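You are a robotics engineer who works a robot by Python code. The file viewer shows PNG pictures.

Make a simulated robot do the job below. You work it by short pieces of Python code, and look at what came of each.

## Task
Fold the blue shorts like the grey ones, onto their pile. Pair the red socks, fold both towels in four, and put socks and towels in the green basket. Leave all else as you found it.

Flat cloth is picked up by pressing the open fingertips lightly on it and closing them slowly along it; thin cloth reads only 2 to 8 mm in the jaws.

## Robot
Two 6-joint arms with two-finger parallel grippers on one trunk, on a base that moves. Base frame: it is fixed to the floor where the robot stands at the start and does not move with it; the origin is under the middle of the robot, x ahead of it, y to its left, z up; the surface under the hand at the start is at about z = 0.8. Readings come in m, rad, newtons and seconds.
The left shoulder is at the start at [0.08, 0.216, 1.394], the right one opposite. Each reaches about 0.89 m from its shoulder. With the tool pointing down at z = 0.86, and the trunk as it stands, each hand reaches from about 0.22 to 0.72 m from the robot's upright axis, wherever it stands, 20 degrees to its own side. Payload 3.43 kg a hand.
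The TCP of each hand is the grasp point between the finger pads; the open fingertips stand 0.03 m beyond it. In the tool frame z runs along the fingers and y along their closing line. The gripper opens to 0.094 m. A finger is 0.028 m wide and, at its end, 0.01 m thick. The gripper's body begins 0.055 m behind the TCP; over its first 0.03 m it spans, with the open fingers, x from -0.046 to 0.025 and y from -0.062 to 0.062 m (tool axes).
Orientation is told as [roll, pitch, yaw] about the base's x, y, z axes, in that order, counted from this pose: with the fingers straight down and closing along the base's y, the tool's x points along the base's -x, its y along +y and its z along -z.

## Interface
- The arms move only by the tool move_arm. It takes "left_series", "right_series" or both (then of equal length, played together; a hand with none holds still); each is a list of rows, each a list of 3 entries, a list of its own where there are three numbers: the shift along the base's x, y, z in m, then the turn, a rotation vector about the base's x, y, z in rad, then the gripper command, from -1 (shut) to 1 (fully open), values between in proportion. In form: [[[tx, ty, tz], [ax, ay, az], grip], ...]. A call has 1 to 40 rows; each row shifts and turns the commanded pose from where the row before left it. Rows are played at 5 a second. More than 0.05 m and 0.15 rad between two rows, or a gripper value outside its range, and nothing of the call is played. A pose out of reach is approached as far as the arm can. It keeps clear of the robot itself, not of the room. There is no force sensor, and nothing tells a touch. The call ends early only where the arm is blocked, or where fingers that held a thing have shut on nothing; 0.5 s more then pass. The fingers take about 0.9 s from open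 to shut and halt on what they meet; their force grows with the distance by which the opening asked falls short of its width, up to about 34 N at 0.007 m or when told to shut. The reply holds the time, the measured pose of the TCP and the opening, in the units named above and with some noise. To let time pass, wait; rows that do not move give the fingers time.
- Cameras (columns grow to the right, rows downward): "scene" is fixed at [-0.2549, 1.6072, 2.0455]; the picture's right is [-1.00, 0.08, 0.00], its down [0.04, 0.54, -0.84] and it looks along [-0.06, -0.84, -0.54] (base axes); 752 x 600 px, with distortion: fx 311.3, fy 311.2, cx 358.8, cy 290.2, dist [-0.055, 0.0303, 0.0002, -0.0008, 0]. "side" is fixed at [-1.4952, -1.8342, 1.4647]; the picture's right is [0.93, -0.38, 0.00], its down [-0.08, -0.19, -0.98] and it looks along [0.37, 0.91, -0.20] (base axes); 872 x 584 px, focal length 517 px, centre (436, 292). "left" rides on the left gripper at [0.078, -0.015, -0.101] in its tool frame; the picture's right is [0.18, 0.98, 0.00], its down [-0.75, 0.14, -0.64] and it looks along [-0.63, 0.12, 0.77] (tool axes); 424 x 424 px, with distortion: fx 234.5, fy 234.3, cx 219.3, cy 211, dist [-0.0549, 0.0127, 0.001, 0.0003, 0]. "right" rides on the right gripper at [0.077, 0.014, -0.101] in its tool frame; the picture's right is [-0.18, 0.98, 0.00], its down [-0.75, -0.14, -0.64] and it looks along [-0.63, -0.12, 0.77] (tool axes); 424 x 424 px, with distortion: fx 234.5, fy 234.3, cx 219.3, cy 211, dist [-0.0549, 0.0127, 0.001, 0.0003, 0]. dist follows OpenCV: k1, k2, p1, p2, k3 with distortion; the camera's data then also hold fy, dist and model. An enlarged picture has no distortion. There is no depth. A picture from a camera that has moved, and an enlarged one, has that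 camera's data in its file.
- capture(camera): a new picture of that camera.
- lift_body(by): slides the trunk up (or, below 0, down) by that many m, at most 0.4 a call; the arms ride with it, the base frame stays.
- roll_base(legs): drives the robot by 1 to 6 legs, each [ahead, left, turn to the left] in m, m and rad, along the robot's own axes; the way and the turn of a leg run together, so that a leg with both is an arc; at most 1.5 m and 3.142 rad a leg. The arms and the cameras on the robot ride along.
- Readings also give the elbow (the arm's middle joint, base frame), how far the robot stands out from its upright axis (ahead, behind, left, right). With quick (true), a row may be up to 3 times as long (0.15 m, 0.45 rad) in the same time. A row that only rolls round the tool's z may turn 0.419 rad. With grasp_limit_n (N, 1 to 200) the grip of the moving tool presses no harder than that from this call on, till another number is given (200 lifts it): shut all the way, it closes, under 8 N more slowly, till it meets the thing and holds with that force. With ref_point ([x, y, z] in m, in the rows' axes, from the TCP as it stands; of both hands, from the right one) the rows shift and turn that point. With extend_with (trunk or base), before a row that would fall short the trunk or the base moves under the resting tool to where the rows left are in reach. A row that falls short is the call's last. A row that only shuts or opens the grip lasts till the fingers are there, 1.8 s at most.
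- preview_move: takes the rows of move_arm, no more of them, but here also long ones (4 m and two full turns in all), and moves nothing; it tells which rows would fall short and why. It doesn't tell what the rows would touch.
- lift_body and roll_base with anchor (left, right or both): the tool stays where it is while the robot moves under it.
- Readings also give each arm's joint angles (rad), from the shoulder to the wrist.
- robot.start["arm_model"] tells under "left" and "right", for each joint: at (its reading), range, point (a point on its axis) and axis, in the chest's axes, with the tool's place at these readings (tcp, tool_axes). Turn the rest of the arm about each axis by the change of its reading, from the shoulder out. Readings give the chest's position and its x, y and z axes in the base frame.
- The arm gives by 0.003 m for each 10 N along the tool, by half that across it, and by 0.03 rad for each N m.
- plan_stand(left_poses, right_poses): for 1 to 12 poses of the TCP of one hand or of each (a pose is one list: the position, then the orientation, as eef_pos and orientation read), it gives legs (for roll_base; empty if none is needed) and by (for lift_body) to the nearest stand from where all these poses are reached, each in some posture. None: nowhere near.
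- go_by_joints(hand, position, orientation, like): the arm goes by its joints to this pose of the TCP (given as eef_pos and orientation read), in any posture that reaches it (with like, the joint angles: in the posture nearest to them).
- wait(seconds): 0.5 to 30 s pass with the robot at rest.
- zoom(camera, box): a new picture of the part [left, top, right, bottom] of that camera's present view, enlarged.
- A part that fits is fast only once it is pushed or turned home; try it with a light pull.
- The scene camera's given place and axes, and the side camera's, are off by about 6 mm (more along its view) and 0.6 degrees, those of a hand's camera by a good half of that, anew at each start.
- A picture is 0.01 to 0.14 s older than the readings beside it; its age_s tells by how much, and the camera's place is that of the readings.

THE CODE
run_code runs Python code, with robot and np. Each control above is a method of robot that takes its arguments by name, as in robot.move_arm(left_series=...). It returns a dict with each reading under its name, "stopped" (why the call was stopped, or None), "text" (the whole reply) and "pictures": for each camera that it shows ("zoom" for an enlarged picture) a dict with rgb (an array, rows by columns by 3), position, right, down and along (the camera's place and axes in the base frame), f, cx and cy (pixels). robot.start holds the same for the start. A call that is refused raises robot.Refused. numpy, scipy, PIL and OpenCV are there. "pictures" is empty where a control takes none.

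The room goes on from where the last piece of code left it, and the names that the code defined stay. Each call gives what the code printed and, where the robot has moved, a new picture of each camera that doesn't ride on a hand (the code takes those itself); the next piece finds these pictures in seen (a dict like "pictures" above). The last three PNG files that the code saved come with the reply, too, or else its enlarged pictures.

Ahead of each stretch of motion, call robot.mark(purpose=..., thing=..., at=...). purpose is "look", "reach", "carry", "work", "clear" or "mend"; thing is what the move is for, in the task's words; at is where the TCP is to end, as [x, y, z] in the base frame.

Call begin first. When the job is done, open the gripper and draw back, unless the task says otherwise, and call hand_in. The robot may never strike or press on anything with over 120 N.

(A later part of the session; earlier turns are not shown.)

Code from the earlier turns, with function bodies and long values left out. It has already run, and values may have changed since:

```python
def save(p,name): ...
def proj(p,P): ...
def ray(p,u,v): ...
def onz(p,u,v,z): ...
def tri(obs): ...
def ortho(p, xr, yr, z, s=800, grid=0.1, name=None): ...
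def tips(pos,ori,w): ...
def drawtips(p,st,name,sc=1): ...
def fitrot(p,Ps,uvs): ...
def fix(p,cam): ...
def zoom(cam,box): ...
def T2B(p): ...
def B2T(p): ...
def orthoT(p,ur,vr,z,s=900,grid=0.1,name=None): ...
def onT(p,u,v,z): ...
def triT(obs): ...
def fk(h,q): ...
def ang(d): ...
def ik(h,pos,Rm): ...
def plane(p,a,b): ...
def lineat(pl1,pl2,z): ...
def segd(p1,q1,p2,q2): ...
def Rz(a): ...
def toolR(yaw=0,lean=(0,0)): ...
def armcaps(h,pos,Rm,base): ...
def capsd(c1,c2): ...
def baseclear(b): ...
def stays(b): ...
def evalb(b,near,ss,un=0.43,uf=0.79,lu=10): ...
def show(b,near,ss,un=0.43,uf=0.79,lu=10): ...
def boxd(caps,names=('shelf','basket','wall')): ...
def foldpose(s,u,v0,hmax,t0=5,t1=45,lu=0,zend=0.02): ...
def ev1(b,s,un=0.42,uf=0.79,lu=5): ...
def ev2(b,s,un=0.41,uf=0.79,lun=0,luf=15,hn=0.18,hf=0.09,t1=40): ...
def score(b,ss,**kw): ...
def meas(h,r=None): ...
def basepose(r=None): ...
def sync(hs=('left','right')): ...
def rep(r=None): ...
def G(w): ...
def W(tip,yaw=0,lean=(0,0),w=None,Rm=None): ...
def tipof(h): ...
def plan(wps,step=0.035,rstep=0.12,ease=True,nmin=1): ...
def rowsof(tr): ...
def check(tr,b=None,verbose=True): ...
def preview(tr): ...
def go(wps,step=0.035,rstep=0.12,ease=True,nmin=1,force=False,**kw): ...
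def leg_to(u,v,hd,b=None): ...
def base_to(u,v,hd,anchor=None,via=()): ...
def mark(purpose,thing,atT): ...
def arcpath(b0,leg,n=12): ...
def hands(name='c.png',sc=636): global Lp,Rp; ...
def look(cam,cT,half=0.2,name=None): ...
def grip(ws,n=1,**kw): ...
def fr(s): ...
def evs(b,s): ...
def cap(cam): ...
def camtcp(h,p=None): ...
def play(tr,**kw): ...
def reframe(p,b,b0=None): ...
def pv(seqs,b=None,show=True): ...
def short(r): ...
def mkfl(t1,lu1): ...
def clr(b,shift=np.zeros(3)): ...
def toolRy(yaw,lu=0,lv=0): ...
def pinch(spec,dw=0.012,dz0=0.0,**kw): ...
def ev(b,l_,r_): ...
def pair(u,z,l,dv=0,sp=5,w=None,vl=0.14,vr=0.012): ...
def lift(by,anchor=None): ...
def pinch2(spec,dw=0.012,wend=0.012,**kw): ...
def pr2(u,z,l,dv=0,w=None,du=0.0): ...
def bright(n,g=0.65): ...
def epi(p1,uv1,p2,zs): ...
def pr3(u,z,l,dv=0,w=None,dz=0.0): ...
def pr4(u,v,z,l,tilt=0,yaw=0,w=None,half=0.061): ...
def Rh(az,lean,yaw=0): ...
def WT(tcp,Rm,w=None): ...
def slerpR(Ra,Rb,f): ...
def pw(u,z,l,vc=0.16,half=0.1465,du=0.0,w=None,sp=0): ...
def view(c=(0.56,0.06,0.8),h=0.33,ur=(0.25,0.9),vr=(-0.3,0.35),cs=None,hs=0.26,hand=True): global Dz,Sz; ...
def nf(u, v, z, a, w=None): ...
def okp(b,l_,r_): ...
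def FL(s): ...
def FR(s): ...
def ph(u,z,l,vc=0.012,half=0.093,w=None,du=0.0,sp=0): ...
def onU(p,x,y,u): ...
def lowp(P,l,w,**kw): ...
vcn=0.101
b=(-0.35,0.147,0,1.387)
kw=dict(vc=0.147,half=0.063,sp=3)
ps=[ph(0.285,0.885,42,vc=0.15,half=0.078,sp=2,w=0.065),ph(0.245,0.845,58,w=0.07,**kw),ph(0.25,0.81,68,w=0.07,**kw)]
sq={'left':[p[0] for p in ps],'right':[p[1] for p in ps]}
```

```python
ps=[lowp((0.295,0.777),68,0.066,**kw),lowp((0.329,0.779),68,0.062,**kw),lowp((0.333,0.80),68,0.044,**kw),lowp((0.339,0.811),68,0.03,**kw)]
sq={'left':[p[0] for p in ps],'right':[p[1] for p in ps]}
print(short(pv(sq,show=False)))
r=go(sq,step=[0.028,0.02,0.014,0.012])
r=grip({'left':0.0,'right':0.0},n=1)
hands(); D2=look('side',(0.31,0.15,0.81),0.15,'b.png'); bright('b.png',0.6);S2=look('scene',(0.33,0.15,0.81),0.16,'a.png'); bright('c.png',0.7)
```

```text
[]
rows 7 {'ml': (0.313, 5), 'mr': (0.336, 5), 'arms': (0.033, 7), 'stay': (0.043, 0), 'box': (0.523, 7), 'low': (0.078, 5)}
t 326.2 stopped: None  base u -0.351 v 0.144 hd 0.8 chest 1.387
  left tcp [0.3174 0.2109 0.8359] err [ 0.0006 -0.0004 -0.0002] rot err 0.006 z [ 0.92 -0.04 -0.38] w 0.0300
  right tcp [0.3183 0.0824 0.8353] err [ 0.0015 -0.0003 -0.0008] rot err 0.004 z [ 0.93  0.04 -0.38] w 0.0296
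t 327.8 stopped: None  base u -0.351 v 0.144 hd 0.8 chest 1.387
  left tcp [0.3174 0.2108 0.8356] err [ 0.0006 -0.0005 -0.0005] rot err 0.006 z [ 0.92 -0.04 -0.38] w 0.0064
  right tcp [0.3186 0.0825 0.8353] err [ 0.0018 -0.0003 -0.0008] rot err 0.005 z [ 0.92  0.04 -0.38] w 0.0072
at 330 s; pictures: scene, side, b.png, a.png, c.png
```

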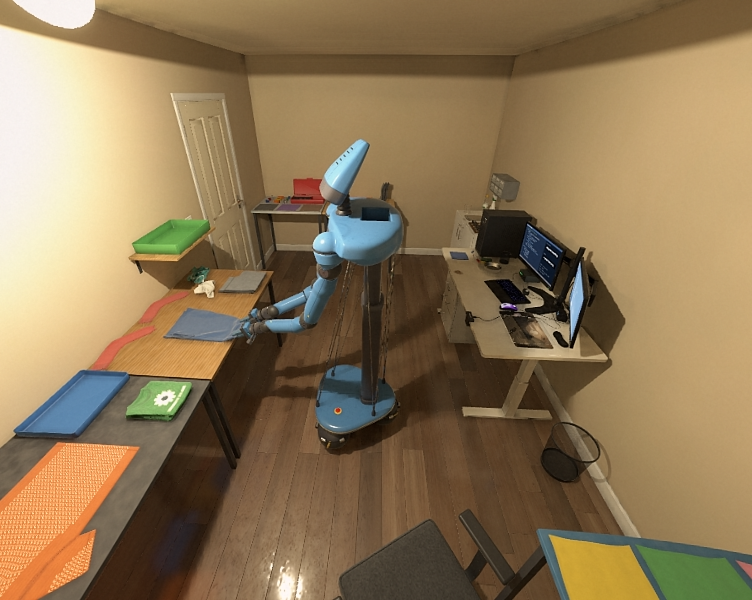

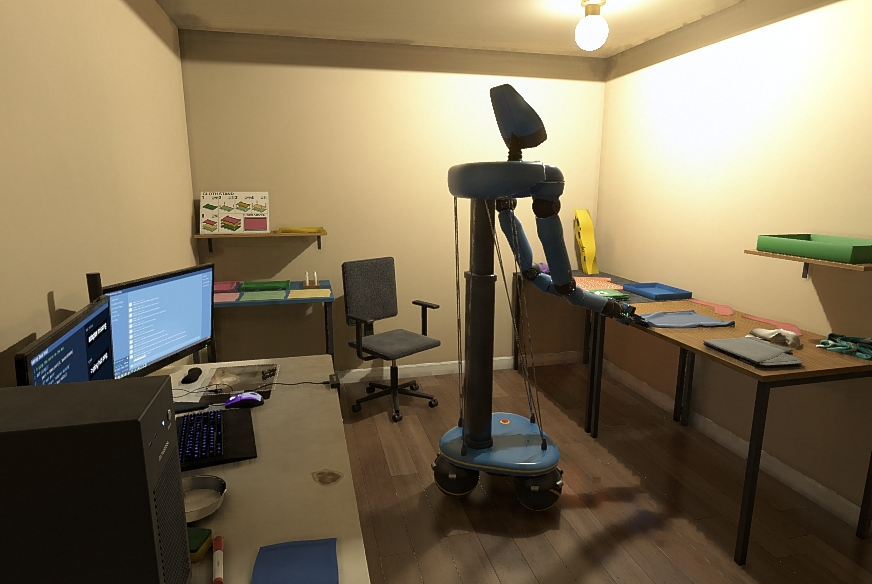

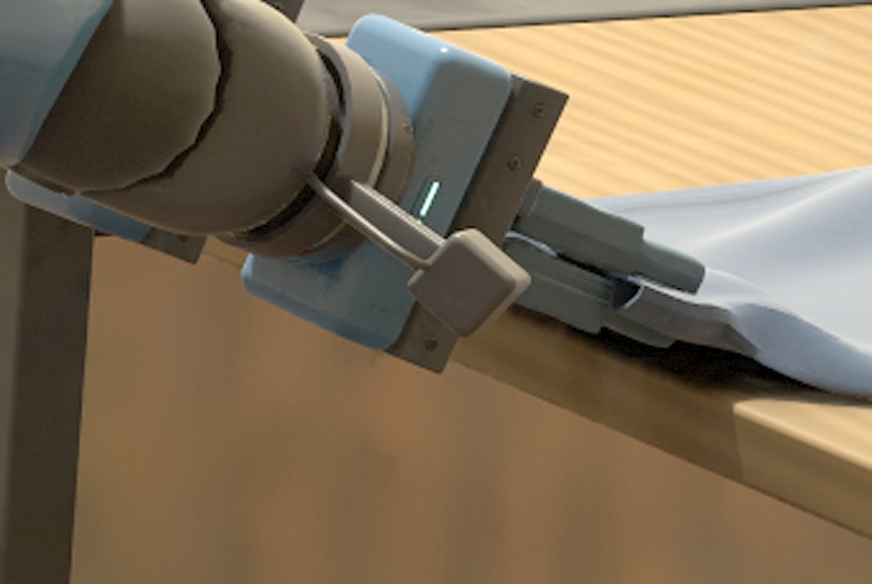

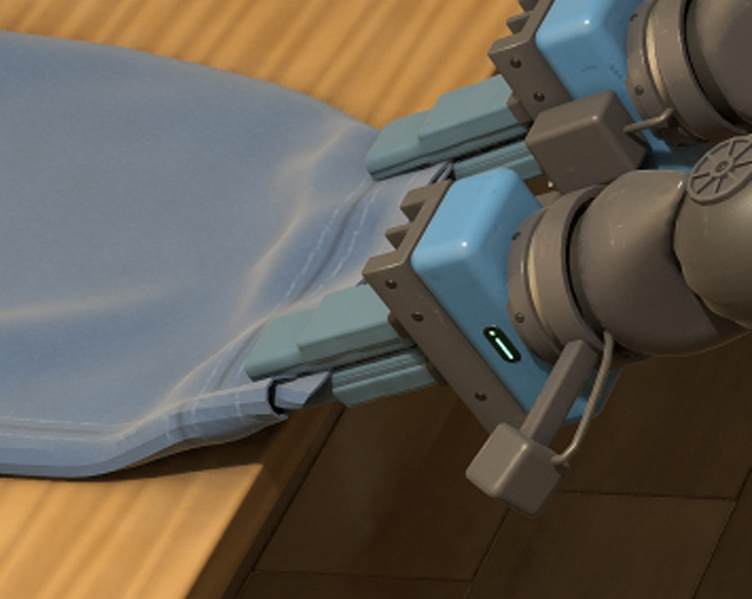

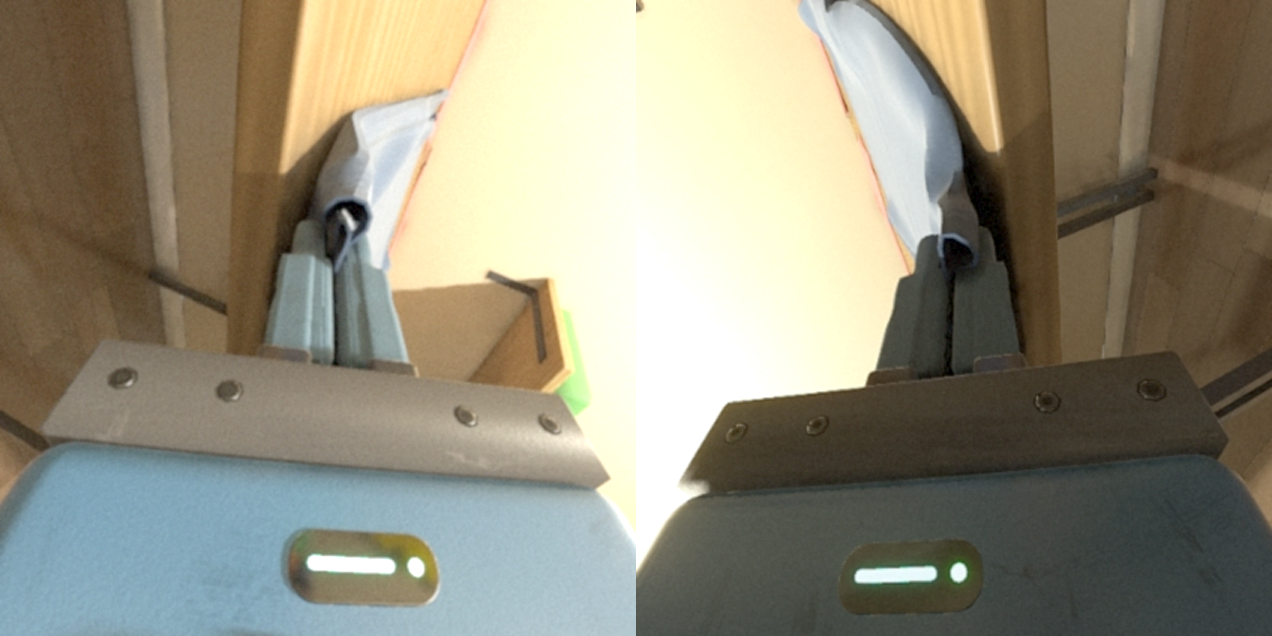

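```python
mark('work','fold the blue shorts waist over legs',(0.555,0.21,0.87))
ps=[ph(0.27,0.87,62,**kw),ph(0.205,0.925,50,**kw),ph(0.165,0.96,36,**kw)]
sq={'left':[p[0] for p in ps],'right':[p[1] for p in ps]}
print(short(pv(sq,show=False)))
r=go(sq,step=0.03)
view(c=(0.38,0.1,0.85),h=0.33,ur=(0.1,0.75),vr=(-0.2,0.4),hs=0.3)
```

```text
[]
rows 9 {'ml': (0.38, 0), 'mr': (0.402, 0), 'arms': (0.033, 1), 'stay': (0.038, 6), 'box': (0.523, 0), 'low': (0.08, 0)}
t 332.4 stopped: None  base u -0.351 v 0.144 hd 0.8 chest 1.387
  left tcp [0.1478 0.2109 0.9838] err [ 0.0004 -0.0006 -0.0004] rot err 0.005 z [ 0.59 -0.05 -0.81] w 0.0064
  right tcp [0.148  0.0829 0.9837] err [ 0.0007  0.0004 -0.0005] rot err 0.003 z [ 0.59  0.05 -0.81] w 0.0072
at 336 s; pictures: scene, side, a.png, b.png, c.png
```

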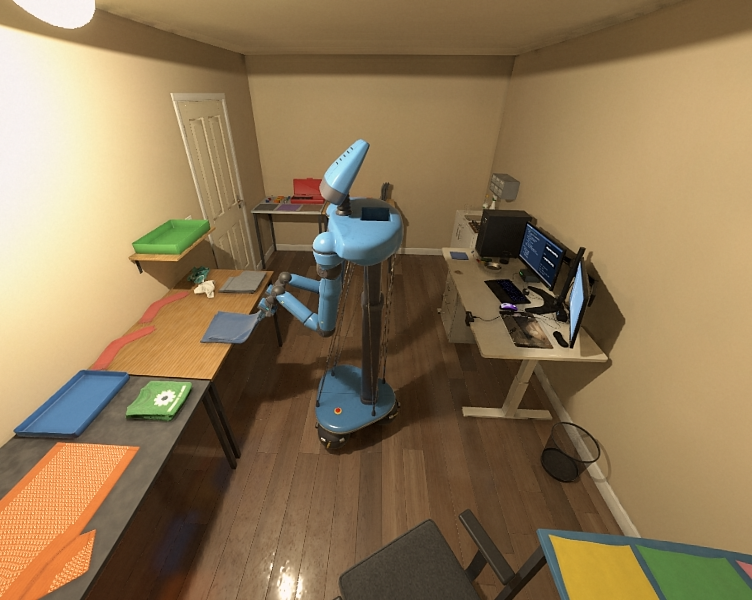

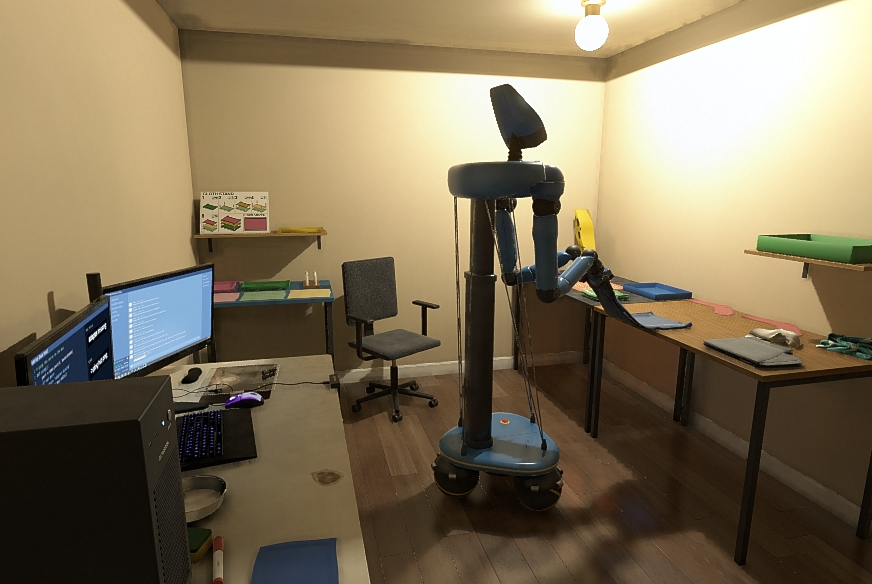

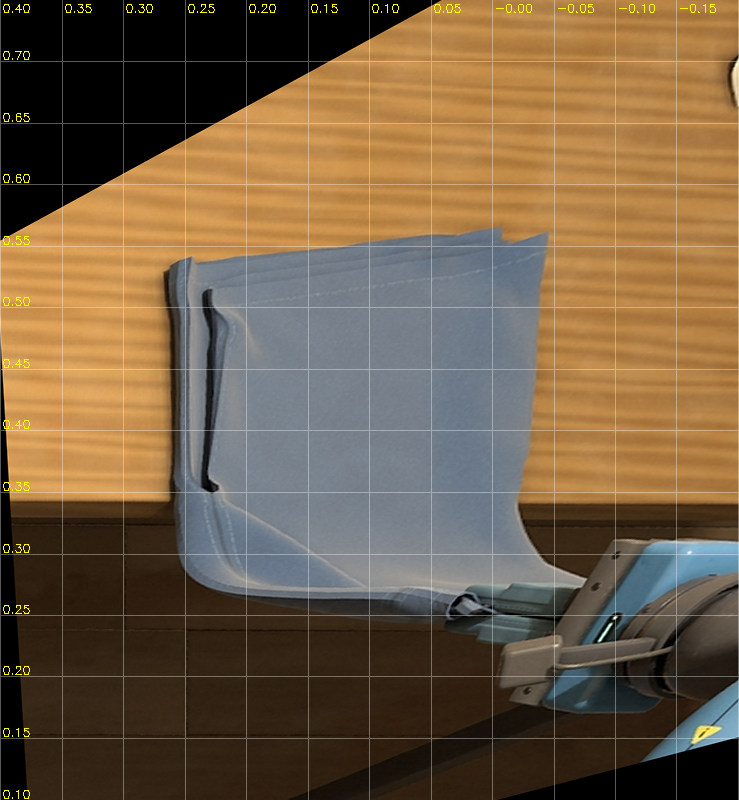

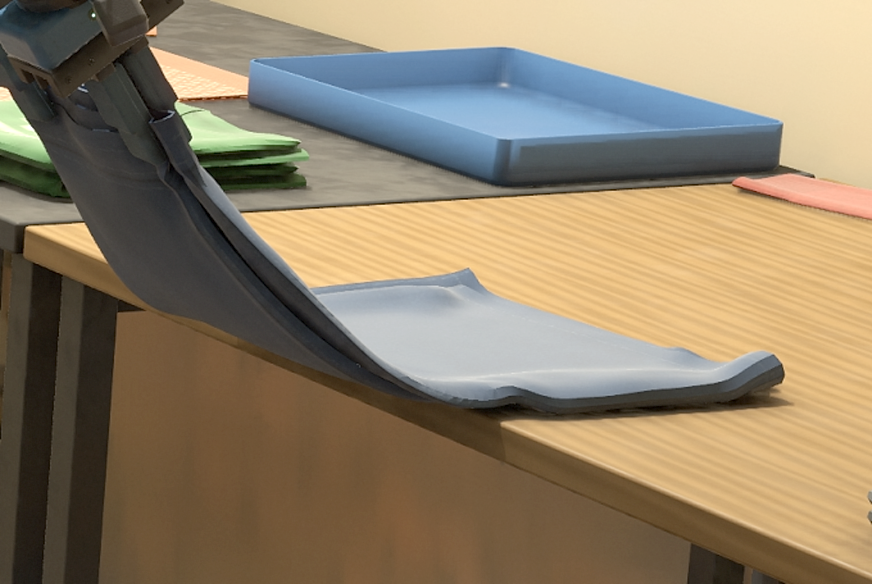

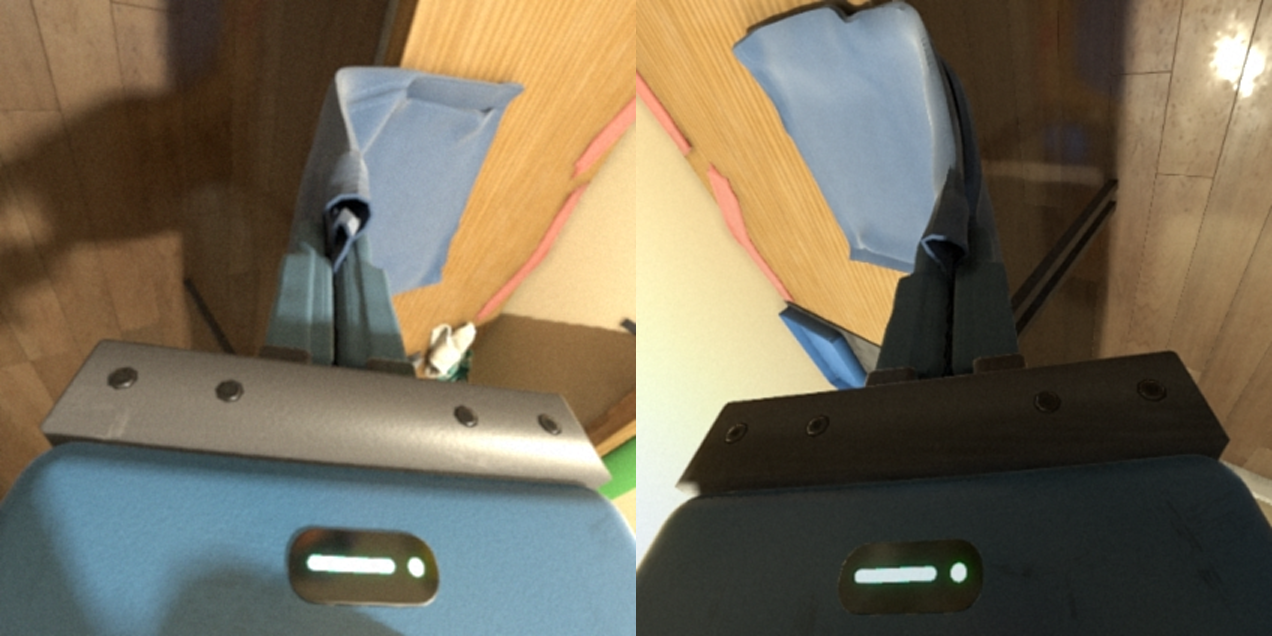

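```python
ps=[ph(0.149,0.985,26,du=-0.006,**kw)]
sq={'left':[p[0] for p in ps],'right':[p[1] for p in ps]}
print(short(pv(sq,show=False)))
r=go(sq,step=0.025)
S0=look('scene',(0.38,0.1,0.85),0.33); orthoT(S0,(0.1,0.75),(-0.2,0.4),0.803,1200,0.05,'c.png')
b=basepose(); base_to(b[0]+0.245,b[1]+0.004,0.3)
print(tipof('left'),tipof('right'))
view(c=(0.38,0.1,0.85),h=0.33,ur=(0.1,0.75),vr=(-0.2,0.4),hs=0.3,hand=False)
```

```text
[]
rows 3 {'ml': (0.217, 3), 'mr': (0.209, 3), 'arms': (0.036, 1), 'stay': (0.042, 0), 'box': (0.593, 3), 'low': (0.306, 0)}
t 340.5 stopped: None  base u -0.351 v 0.144 hd 0.8 chest 1.387
  left tcp [0.1364 0.2108 1.0114] err [ 0.0005 -0.0007 -0.0005] rot err 0.002 z [ 0.44 -0.05 -0.9 ] w 0.0064
  right tcp [0.1306 0.0823 1.0113] err [ 0.0007 -0.0002 -0.0006] rot err 0.003 z [ 0.44  0.05 -0.9 ] w 0.0072
t 345.0 stopped: None  base u -0.102 v 0.151 hd 0.2 chest 1.387
  left tcp [0.3871 0.2105 1.011 ] err [0. 0. 0.] rot err 0.000 z [ 0.44 -0.05 -0.9 ] w 0.0064
  right tcp [0.3809 0.0821 1.0108] err [0. 0. 0.] rot err 0.000 z [ 0.44  0.05 -0.9 ] w 0.0072
[0.4002 0.2089 0.984 ] [0.394  0.0835 0.9838]
at 345 s; pictures: scene, side, c.png, a.png, b.png
```

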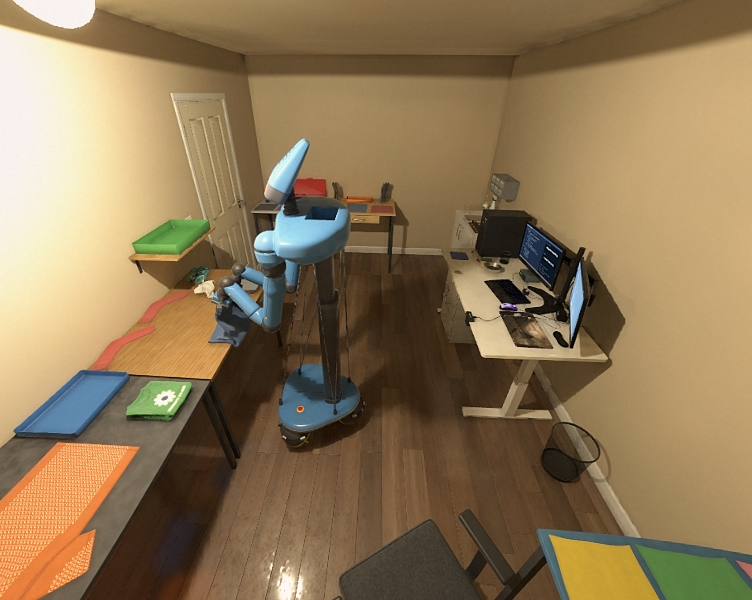

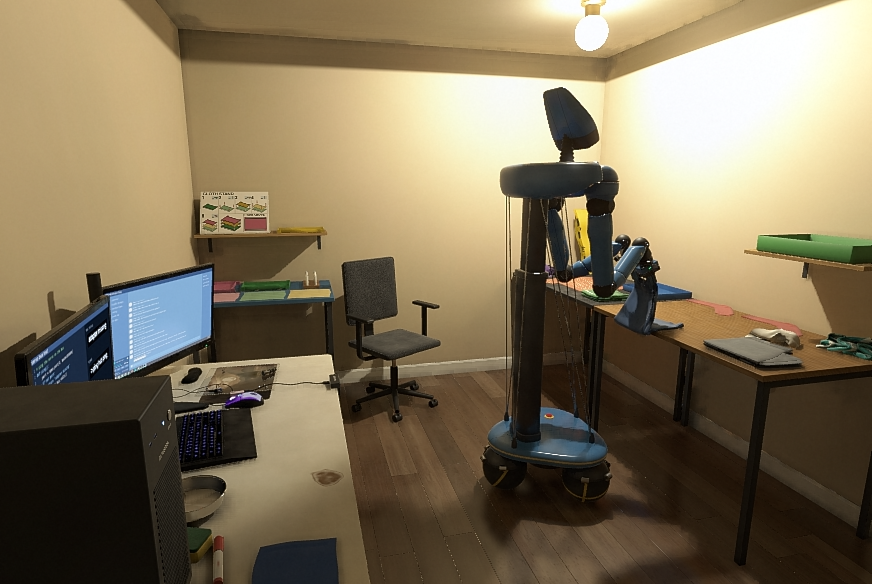

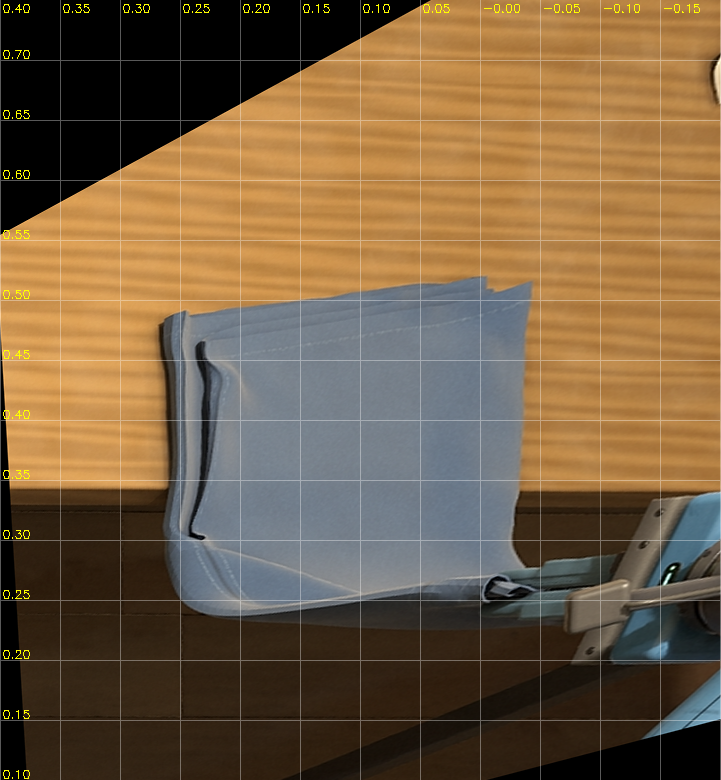

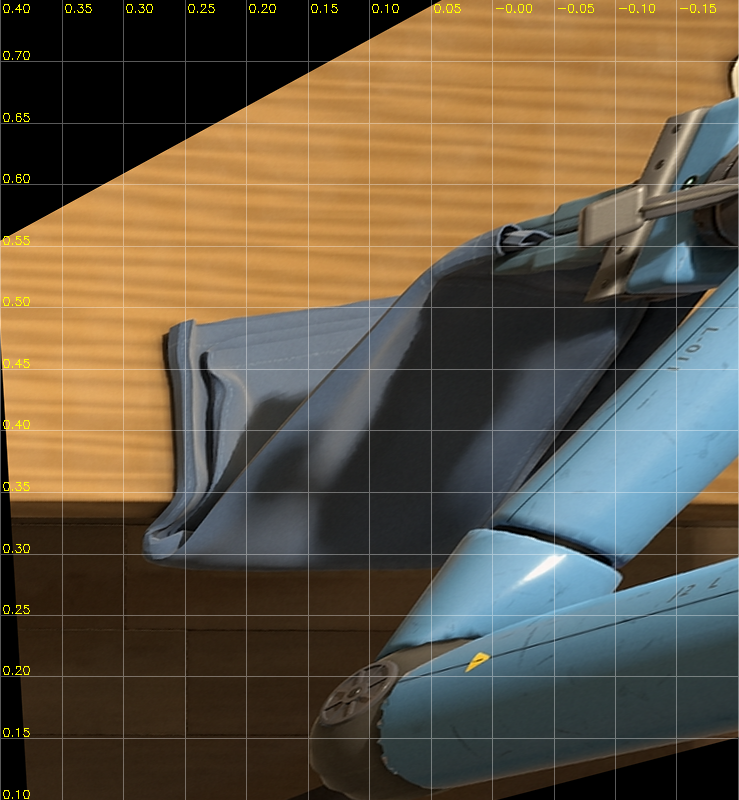

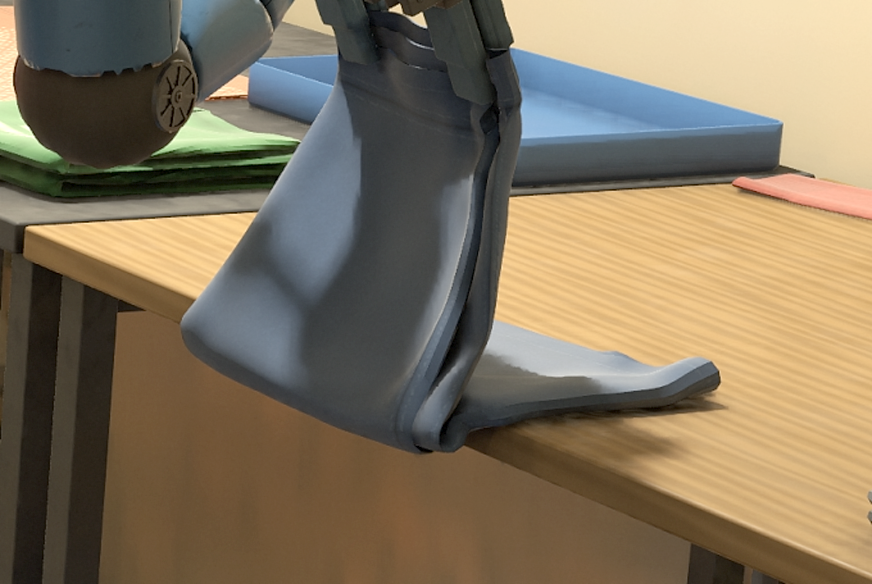

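```python
k2=dict(half=0.063,sp=3)
ps=[ph(0.46,0.95,16,vc=0.153,du=-0.003,**k2),ph(0.51,0.89,5,vc=0.161,**k2),ph(0.53,0.835,0,vc=0.164,**k2)]
sq={'left':[p[0] for p in ps],'right':[p[1] for p in ps]}
print(short(pv(sq,show=False)))
r=go(sq,step=0.028)
view(c=(0.43,0.13,0.83),h=0.28,ur=(0.2,0.7),vr=(-0.15,0.35),hs=0.25)
```

```text
[]
rows 9 {'ml': (0.202, 2), 'mr': (0.195, 2), 'arms': (0.036, 1), 'stay': (0.057, 0), 'box': (0.228, 9), 'low': (0.105, 9)}
t 347.8 stopped: None  base u -0.102 v 0.151 hd 0.2 chest 1.387
  left tcp [0.5302 0.2284 0.8646] err [ 0.0002 -0.0002 -0.0004] rot err 0.002 z [-0.   -0.05 -1.  ] w 0.0064
  right tcp [0.5291 0.0993 0.8652] err [-0.0009 -0.0001  0.0002] rot err 0.004 z [ 0.    0.05 -1.  ] w 0.0072
at 350 s; pictures: scene, side, a.png, b.png, c.png
```

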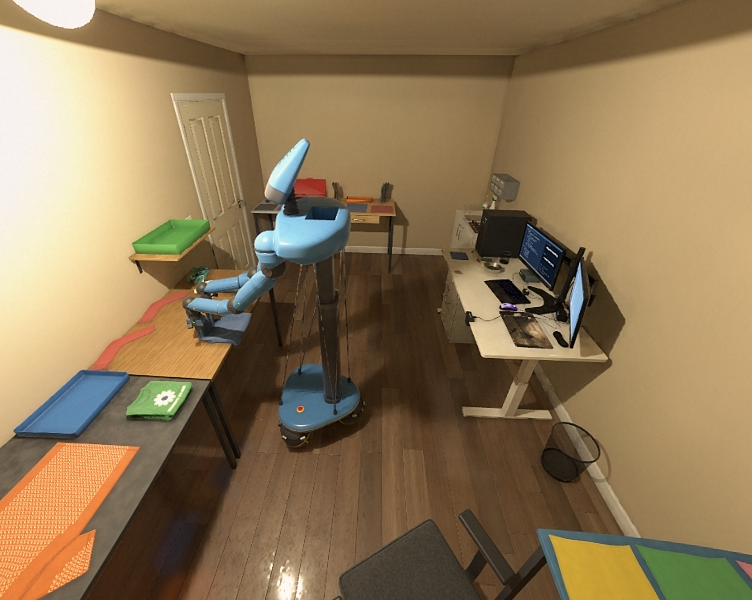

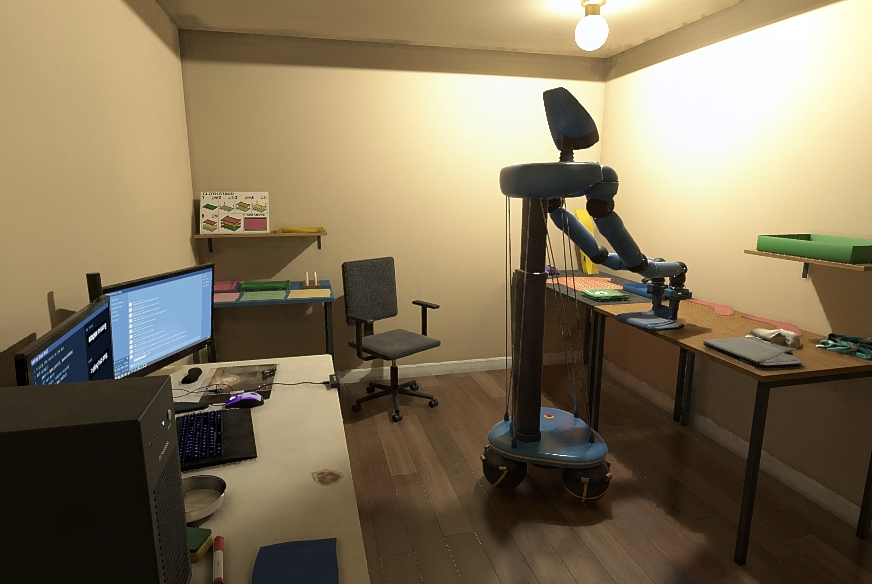

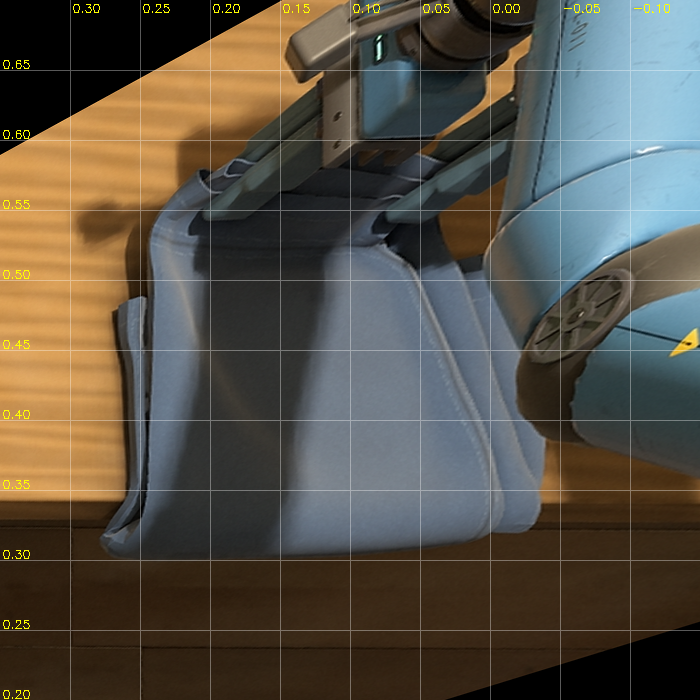

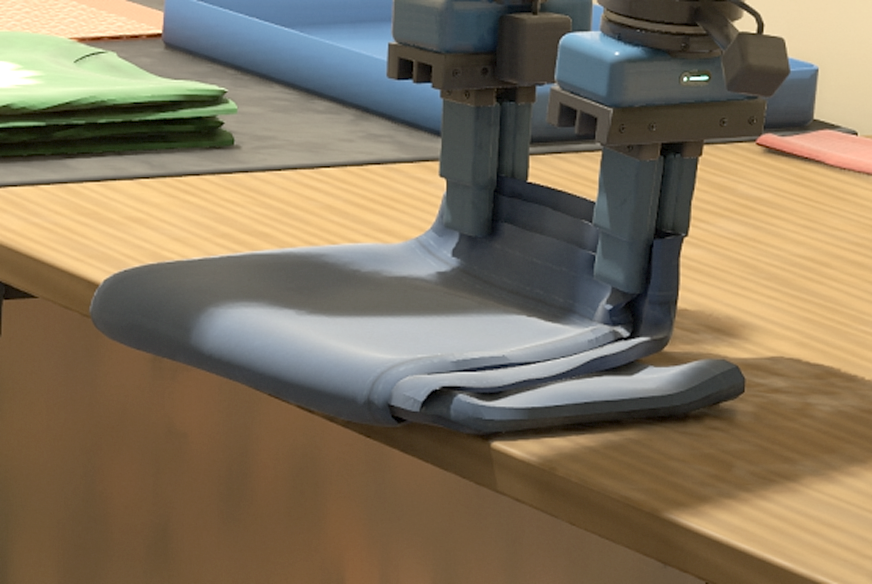

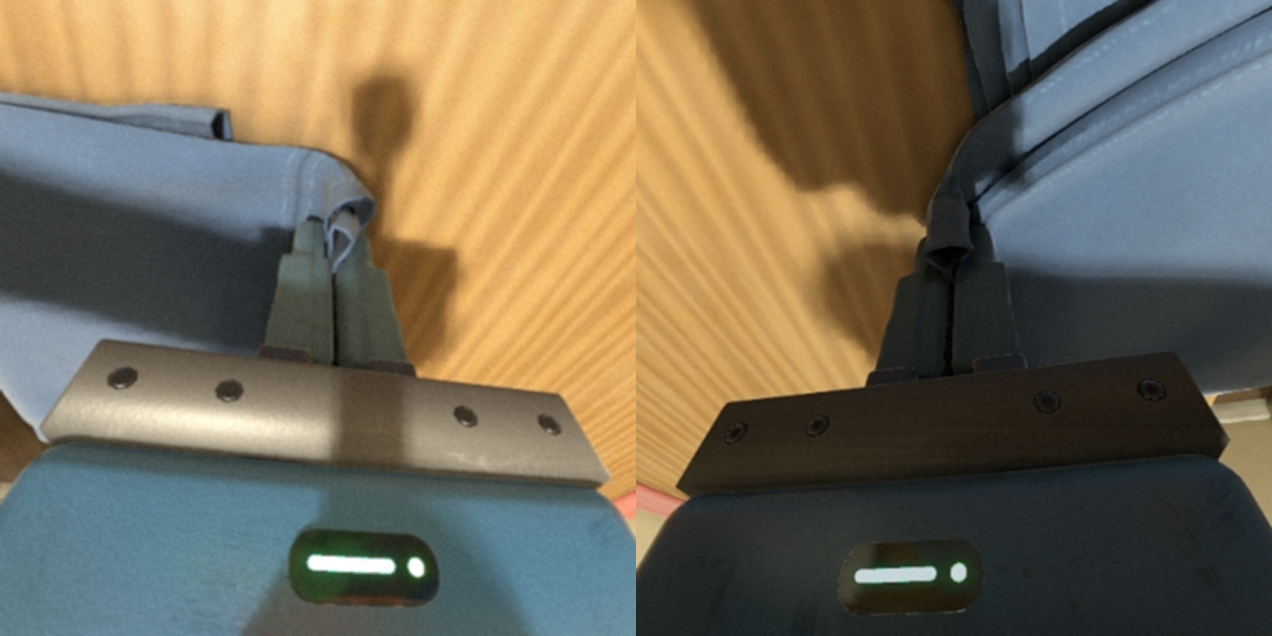

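```python
k2=dict(half=0.063,sp=3,vc=0.164)
ps=[ph(0.549,0.835,6,w=0.042,**k2),ph(0.578,0.831,15,**k2),ph(0.606,0.83,24,**k2),ph(0.612,0.845,28,**k2),ph(0.56,0.90,30,w=0.06,**k2)]
sq={'left':[p[0] for p in ps],'right':[p[1] for p in ps]}
print(short(pv(sq,show=False)))
r=go(sq,step=[0.018,0.016,0.016,0.02,0.035])
view(c=(0.43,0.13,0.83),h=0.28,ur=(0.2,0.7),vr=(-0.15,0.35),hs=0.25)
b=basepose()
for args in [(0.25,0.85,55),(0.255,0.815,62),(0.345,0.82,62),(0.345,0.82,68),(0.40,0.95,50),(0.44,1.1,45),(0.47,1.15,55)]:
    l_,r_=ph(*args,vc=0.125,half=0.095); print(args,ev(b,l_,r_),short(pv({'left':[l_],'right':[r_]},show=False)))
```

```text
[]
rows 10 {'ml': (0.273, 0), 'mr': (0.239, 0), 'arms': (0.036, 10), 'stay': (0.083, 9), 'box': (0.228, 0), 'low': (0.076, 6)}
t 352.9 stopped: None  base u -0.102 v 0.151 hd 0.2 chest 1.387
  left tcp [0.5448 0.2287 0.926 ] err [-0.0002  0.0002  0.0001] rot err 0.005 z [ 0.5  -0.05 -0.86] w 0.0600
  right tcp [0.5434 0.0994 0.9271] err [-0.0016 -0.0001  0.0012] rot err 0.006 z [ 0.5   0.06 -0.86] w 0.0600
(0.25, 0.85, 55) [0.581 0.52  0.09  0.046 0.035 0.619 0.567 0.177] []
(0.255, 0.815, 62) [0.677 0.563 0.09  0.023 0.023 0.639 0.587 0.157] [('left', "row 1 (row 1: the arm would meet the robot's body; short by 0.006 m an")]
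(0.345, 0.82, 62) [0.813 0.729 0.09  0.088 0.045 0.564 0.507 0.079] []
(0.345, 0.82, 68) [0.815 0.73  0.09  0.078 0.043 0.575 0.513 0.078] []
(0.4, 0.95, 50) [0.459 0.399 0.09  0.134 0.049 0.459 0.388 0.158] []
(0.44, 1.1, 45) [0.268 0.215 0.09  0.128 0.077 0.406 0.308 0.3  ] []
(0.47, 1.15, 55) [0.272 0.205 0.09  0.132 0.081 0.383 0.277 0.292] []
at 353 s; pictures: scene, side, a.png, b.png, c.png
```

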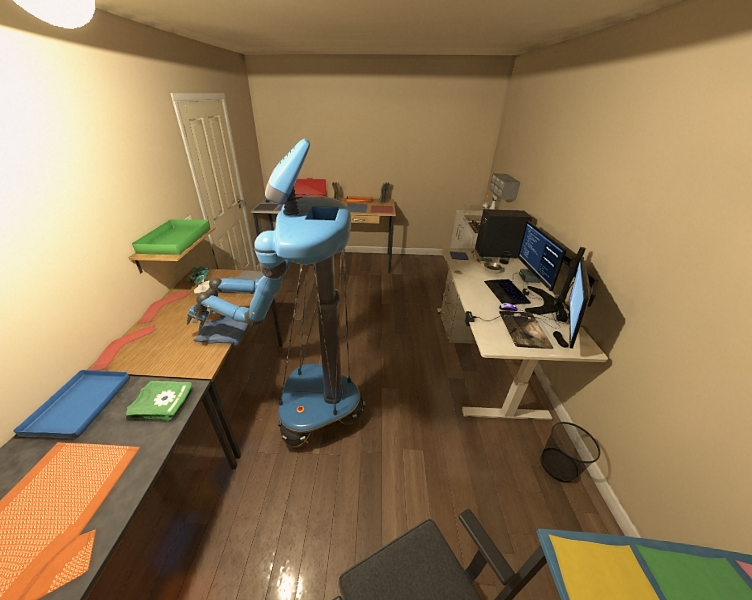

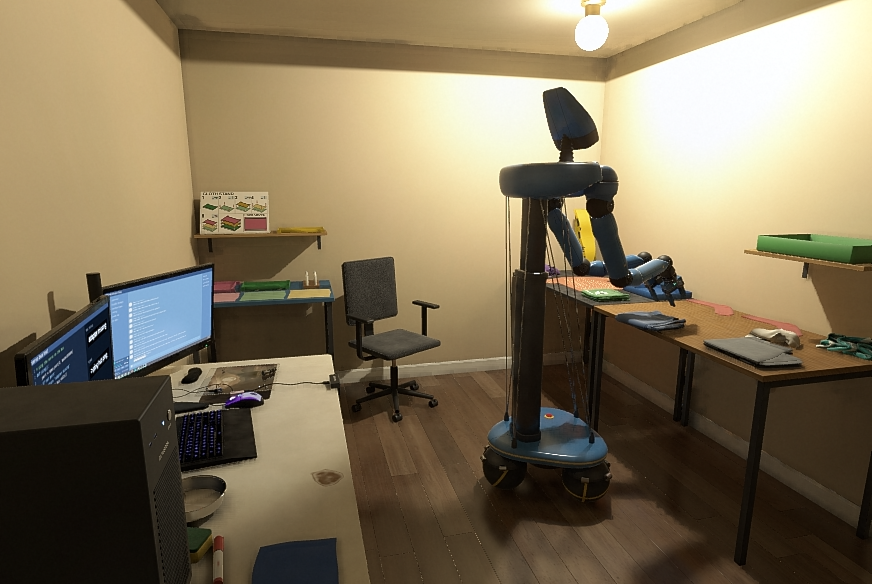

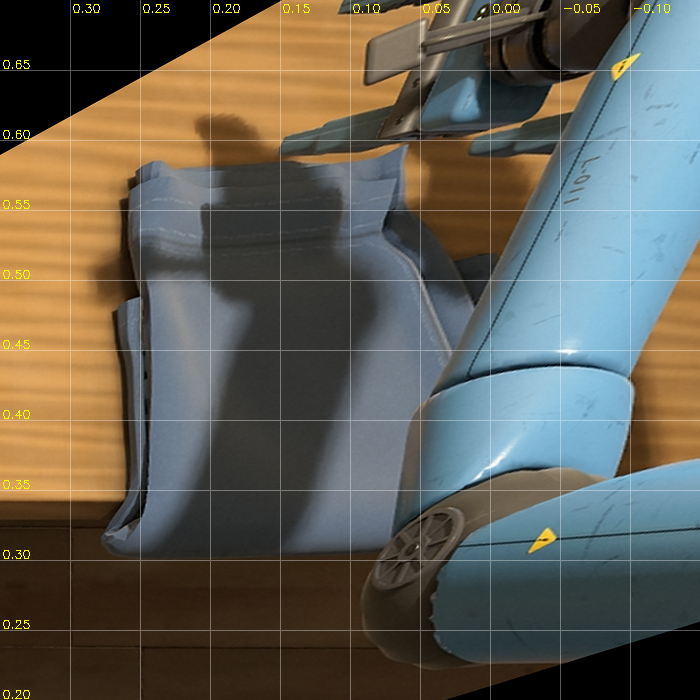

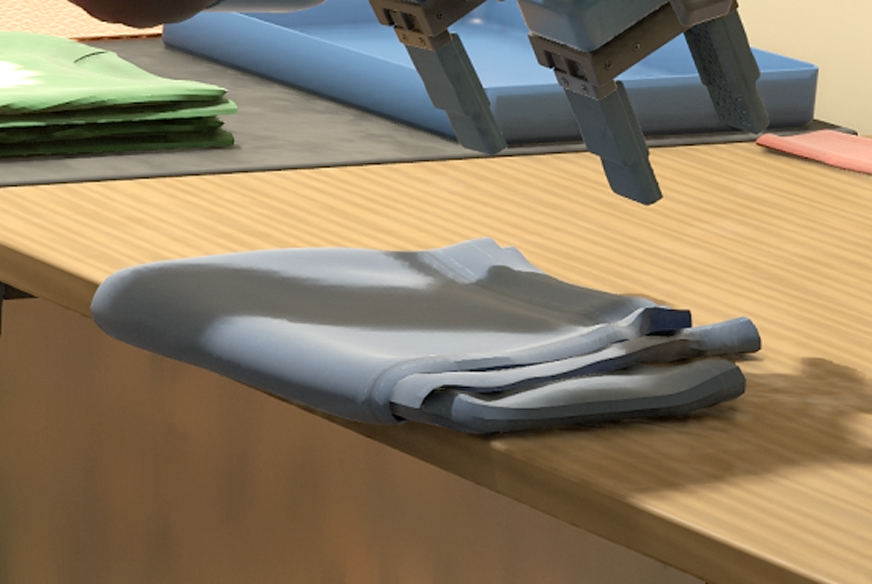

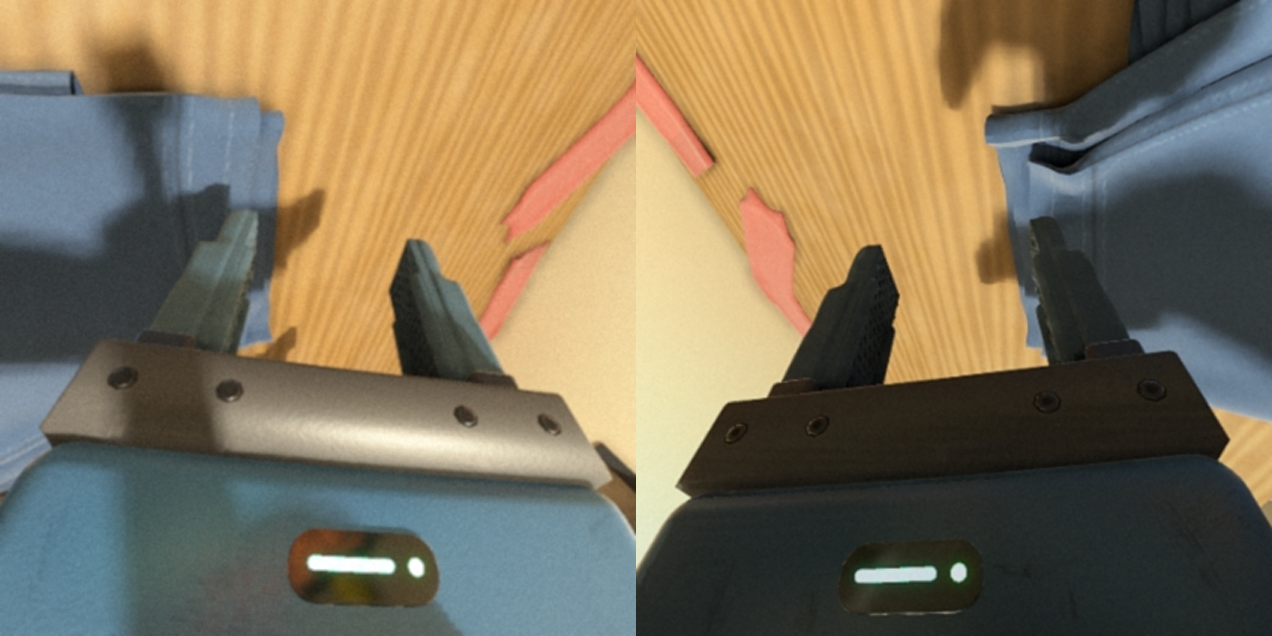

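```python
mark('reach','fold of the blue shorts',(0.32,0.225,0.83))
base_to(-0.2,0.13,0)
k3=dict(vc=0.13,half=0.095)
ps=[ph(0.33,0.91,44,vc=0.135,half=0.085,w=0.075),ph(0.262,0.865,58,w=0.08,**k3),ph(0.262,0.818,68,w=0.08,**k3)]
sq={'left':[p[0] for p in ps],'right':[p[1] for p in ps]}
print(short(pv(sq,show=False)))
r=go(sq,step=0.035)
hands(); D2=look('side',(0.36,0.13,0.81),0.2,'b.png'); bright('b.png',0.6); bright('c.png',0.7)
Sz=look('scene',(0.48,-0.12,0.82),0.42); orthoT(Sz,(0.2,0.75),(-0.65,0.35),0.825,1100,0.05,'a.png')
```

```text
t 354.6 stopped: None  base u -0.202 v 0.128 hd 0.1 chest 1.387
  left tcp [0.4466 0.2063 0.9262] err [0. 0. 0.] rot err 0.000 z [ 0.5  -0.05 -0.86] w 0.0600
  right tcp [0.4447 0.0769 0.927 ] err [0. 0. 0.] rot err 0.000 z [ 0.5   0.05 -0.86] w 0.0600
[]
rows 9 {'ml': (0.564, 5), 'mr': (0.573, 6), 'arms': (0.037, 0), 'stay': (0.039, 4), 'box': (0.325, 0), 'low': (0.136, 0)}
t 357.6 stopped: None  base u -0.201 v 0.128 hd 0.1 chest 1.387
  left tcp [0.2339 0.2253 0.8294] err [-0.0002  0.0003  0.0002] rot err 0.005 z [ 0.93  0.   -0.37] w 0.0800
  right tcp [0.2345 0.0353 0.8286] err [ 0.0003  0.0003 -0.0006] rot err 0.004 z [ 0.93 -0.   -0.38] w 0.0804
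at 358 s; pictures: scene, side, b.png, c.png, a.png
```

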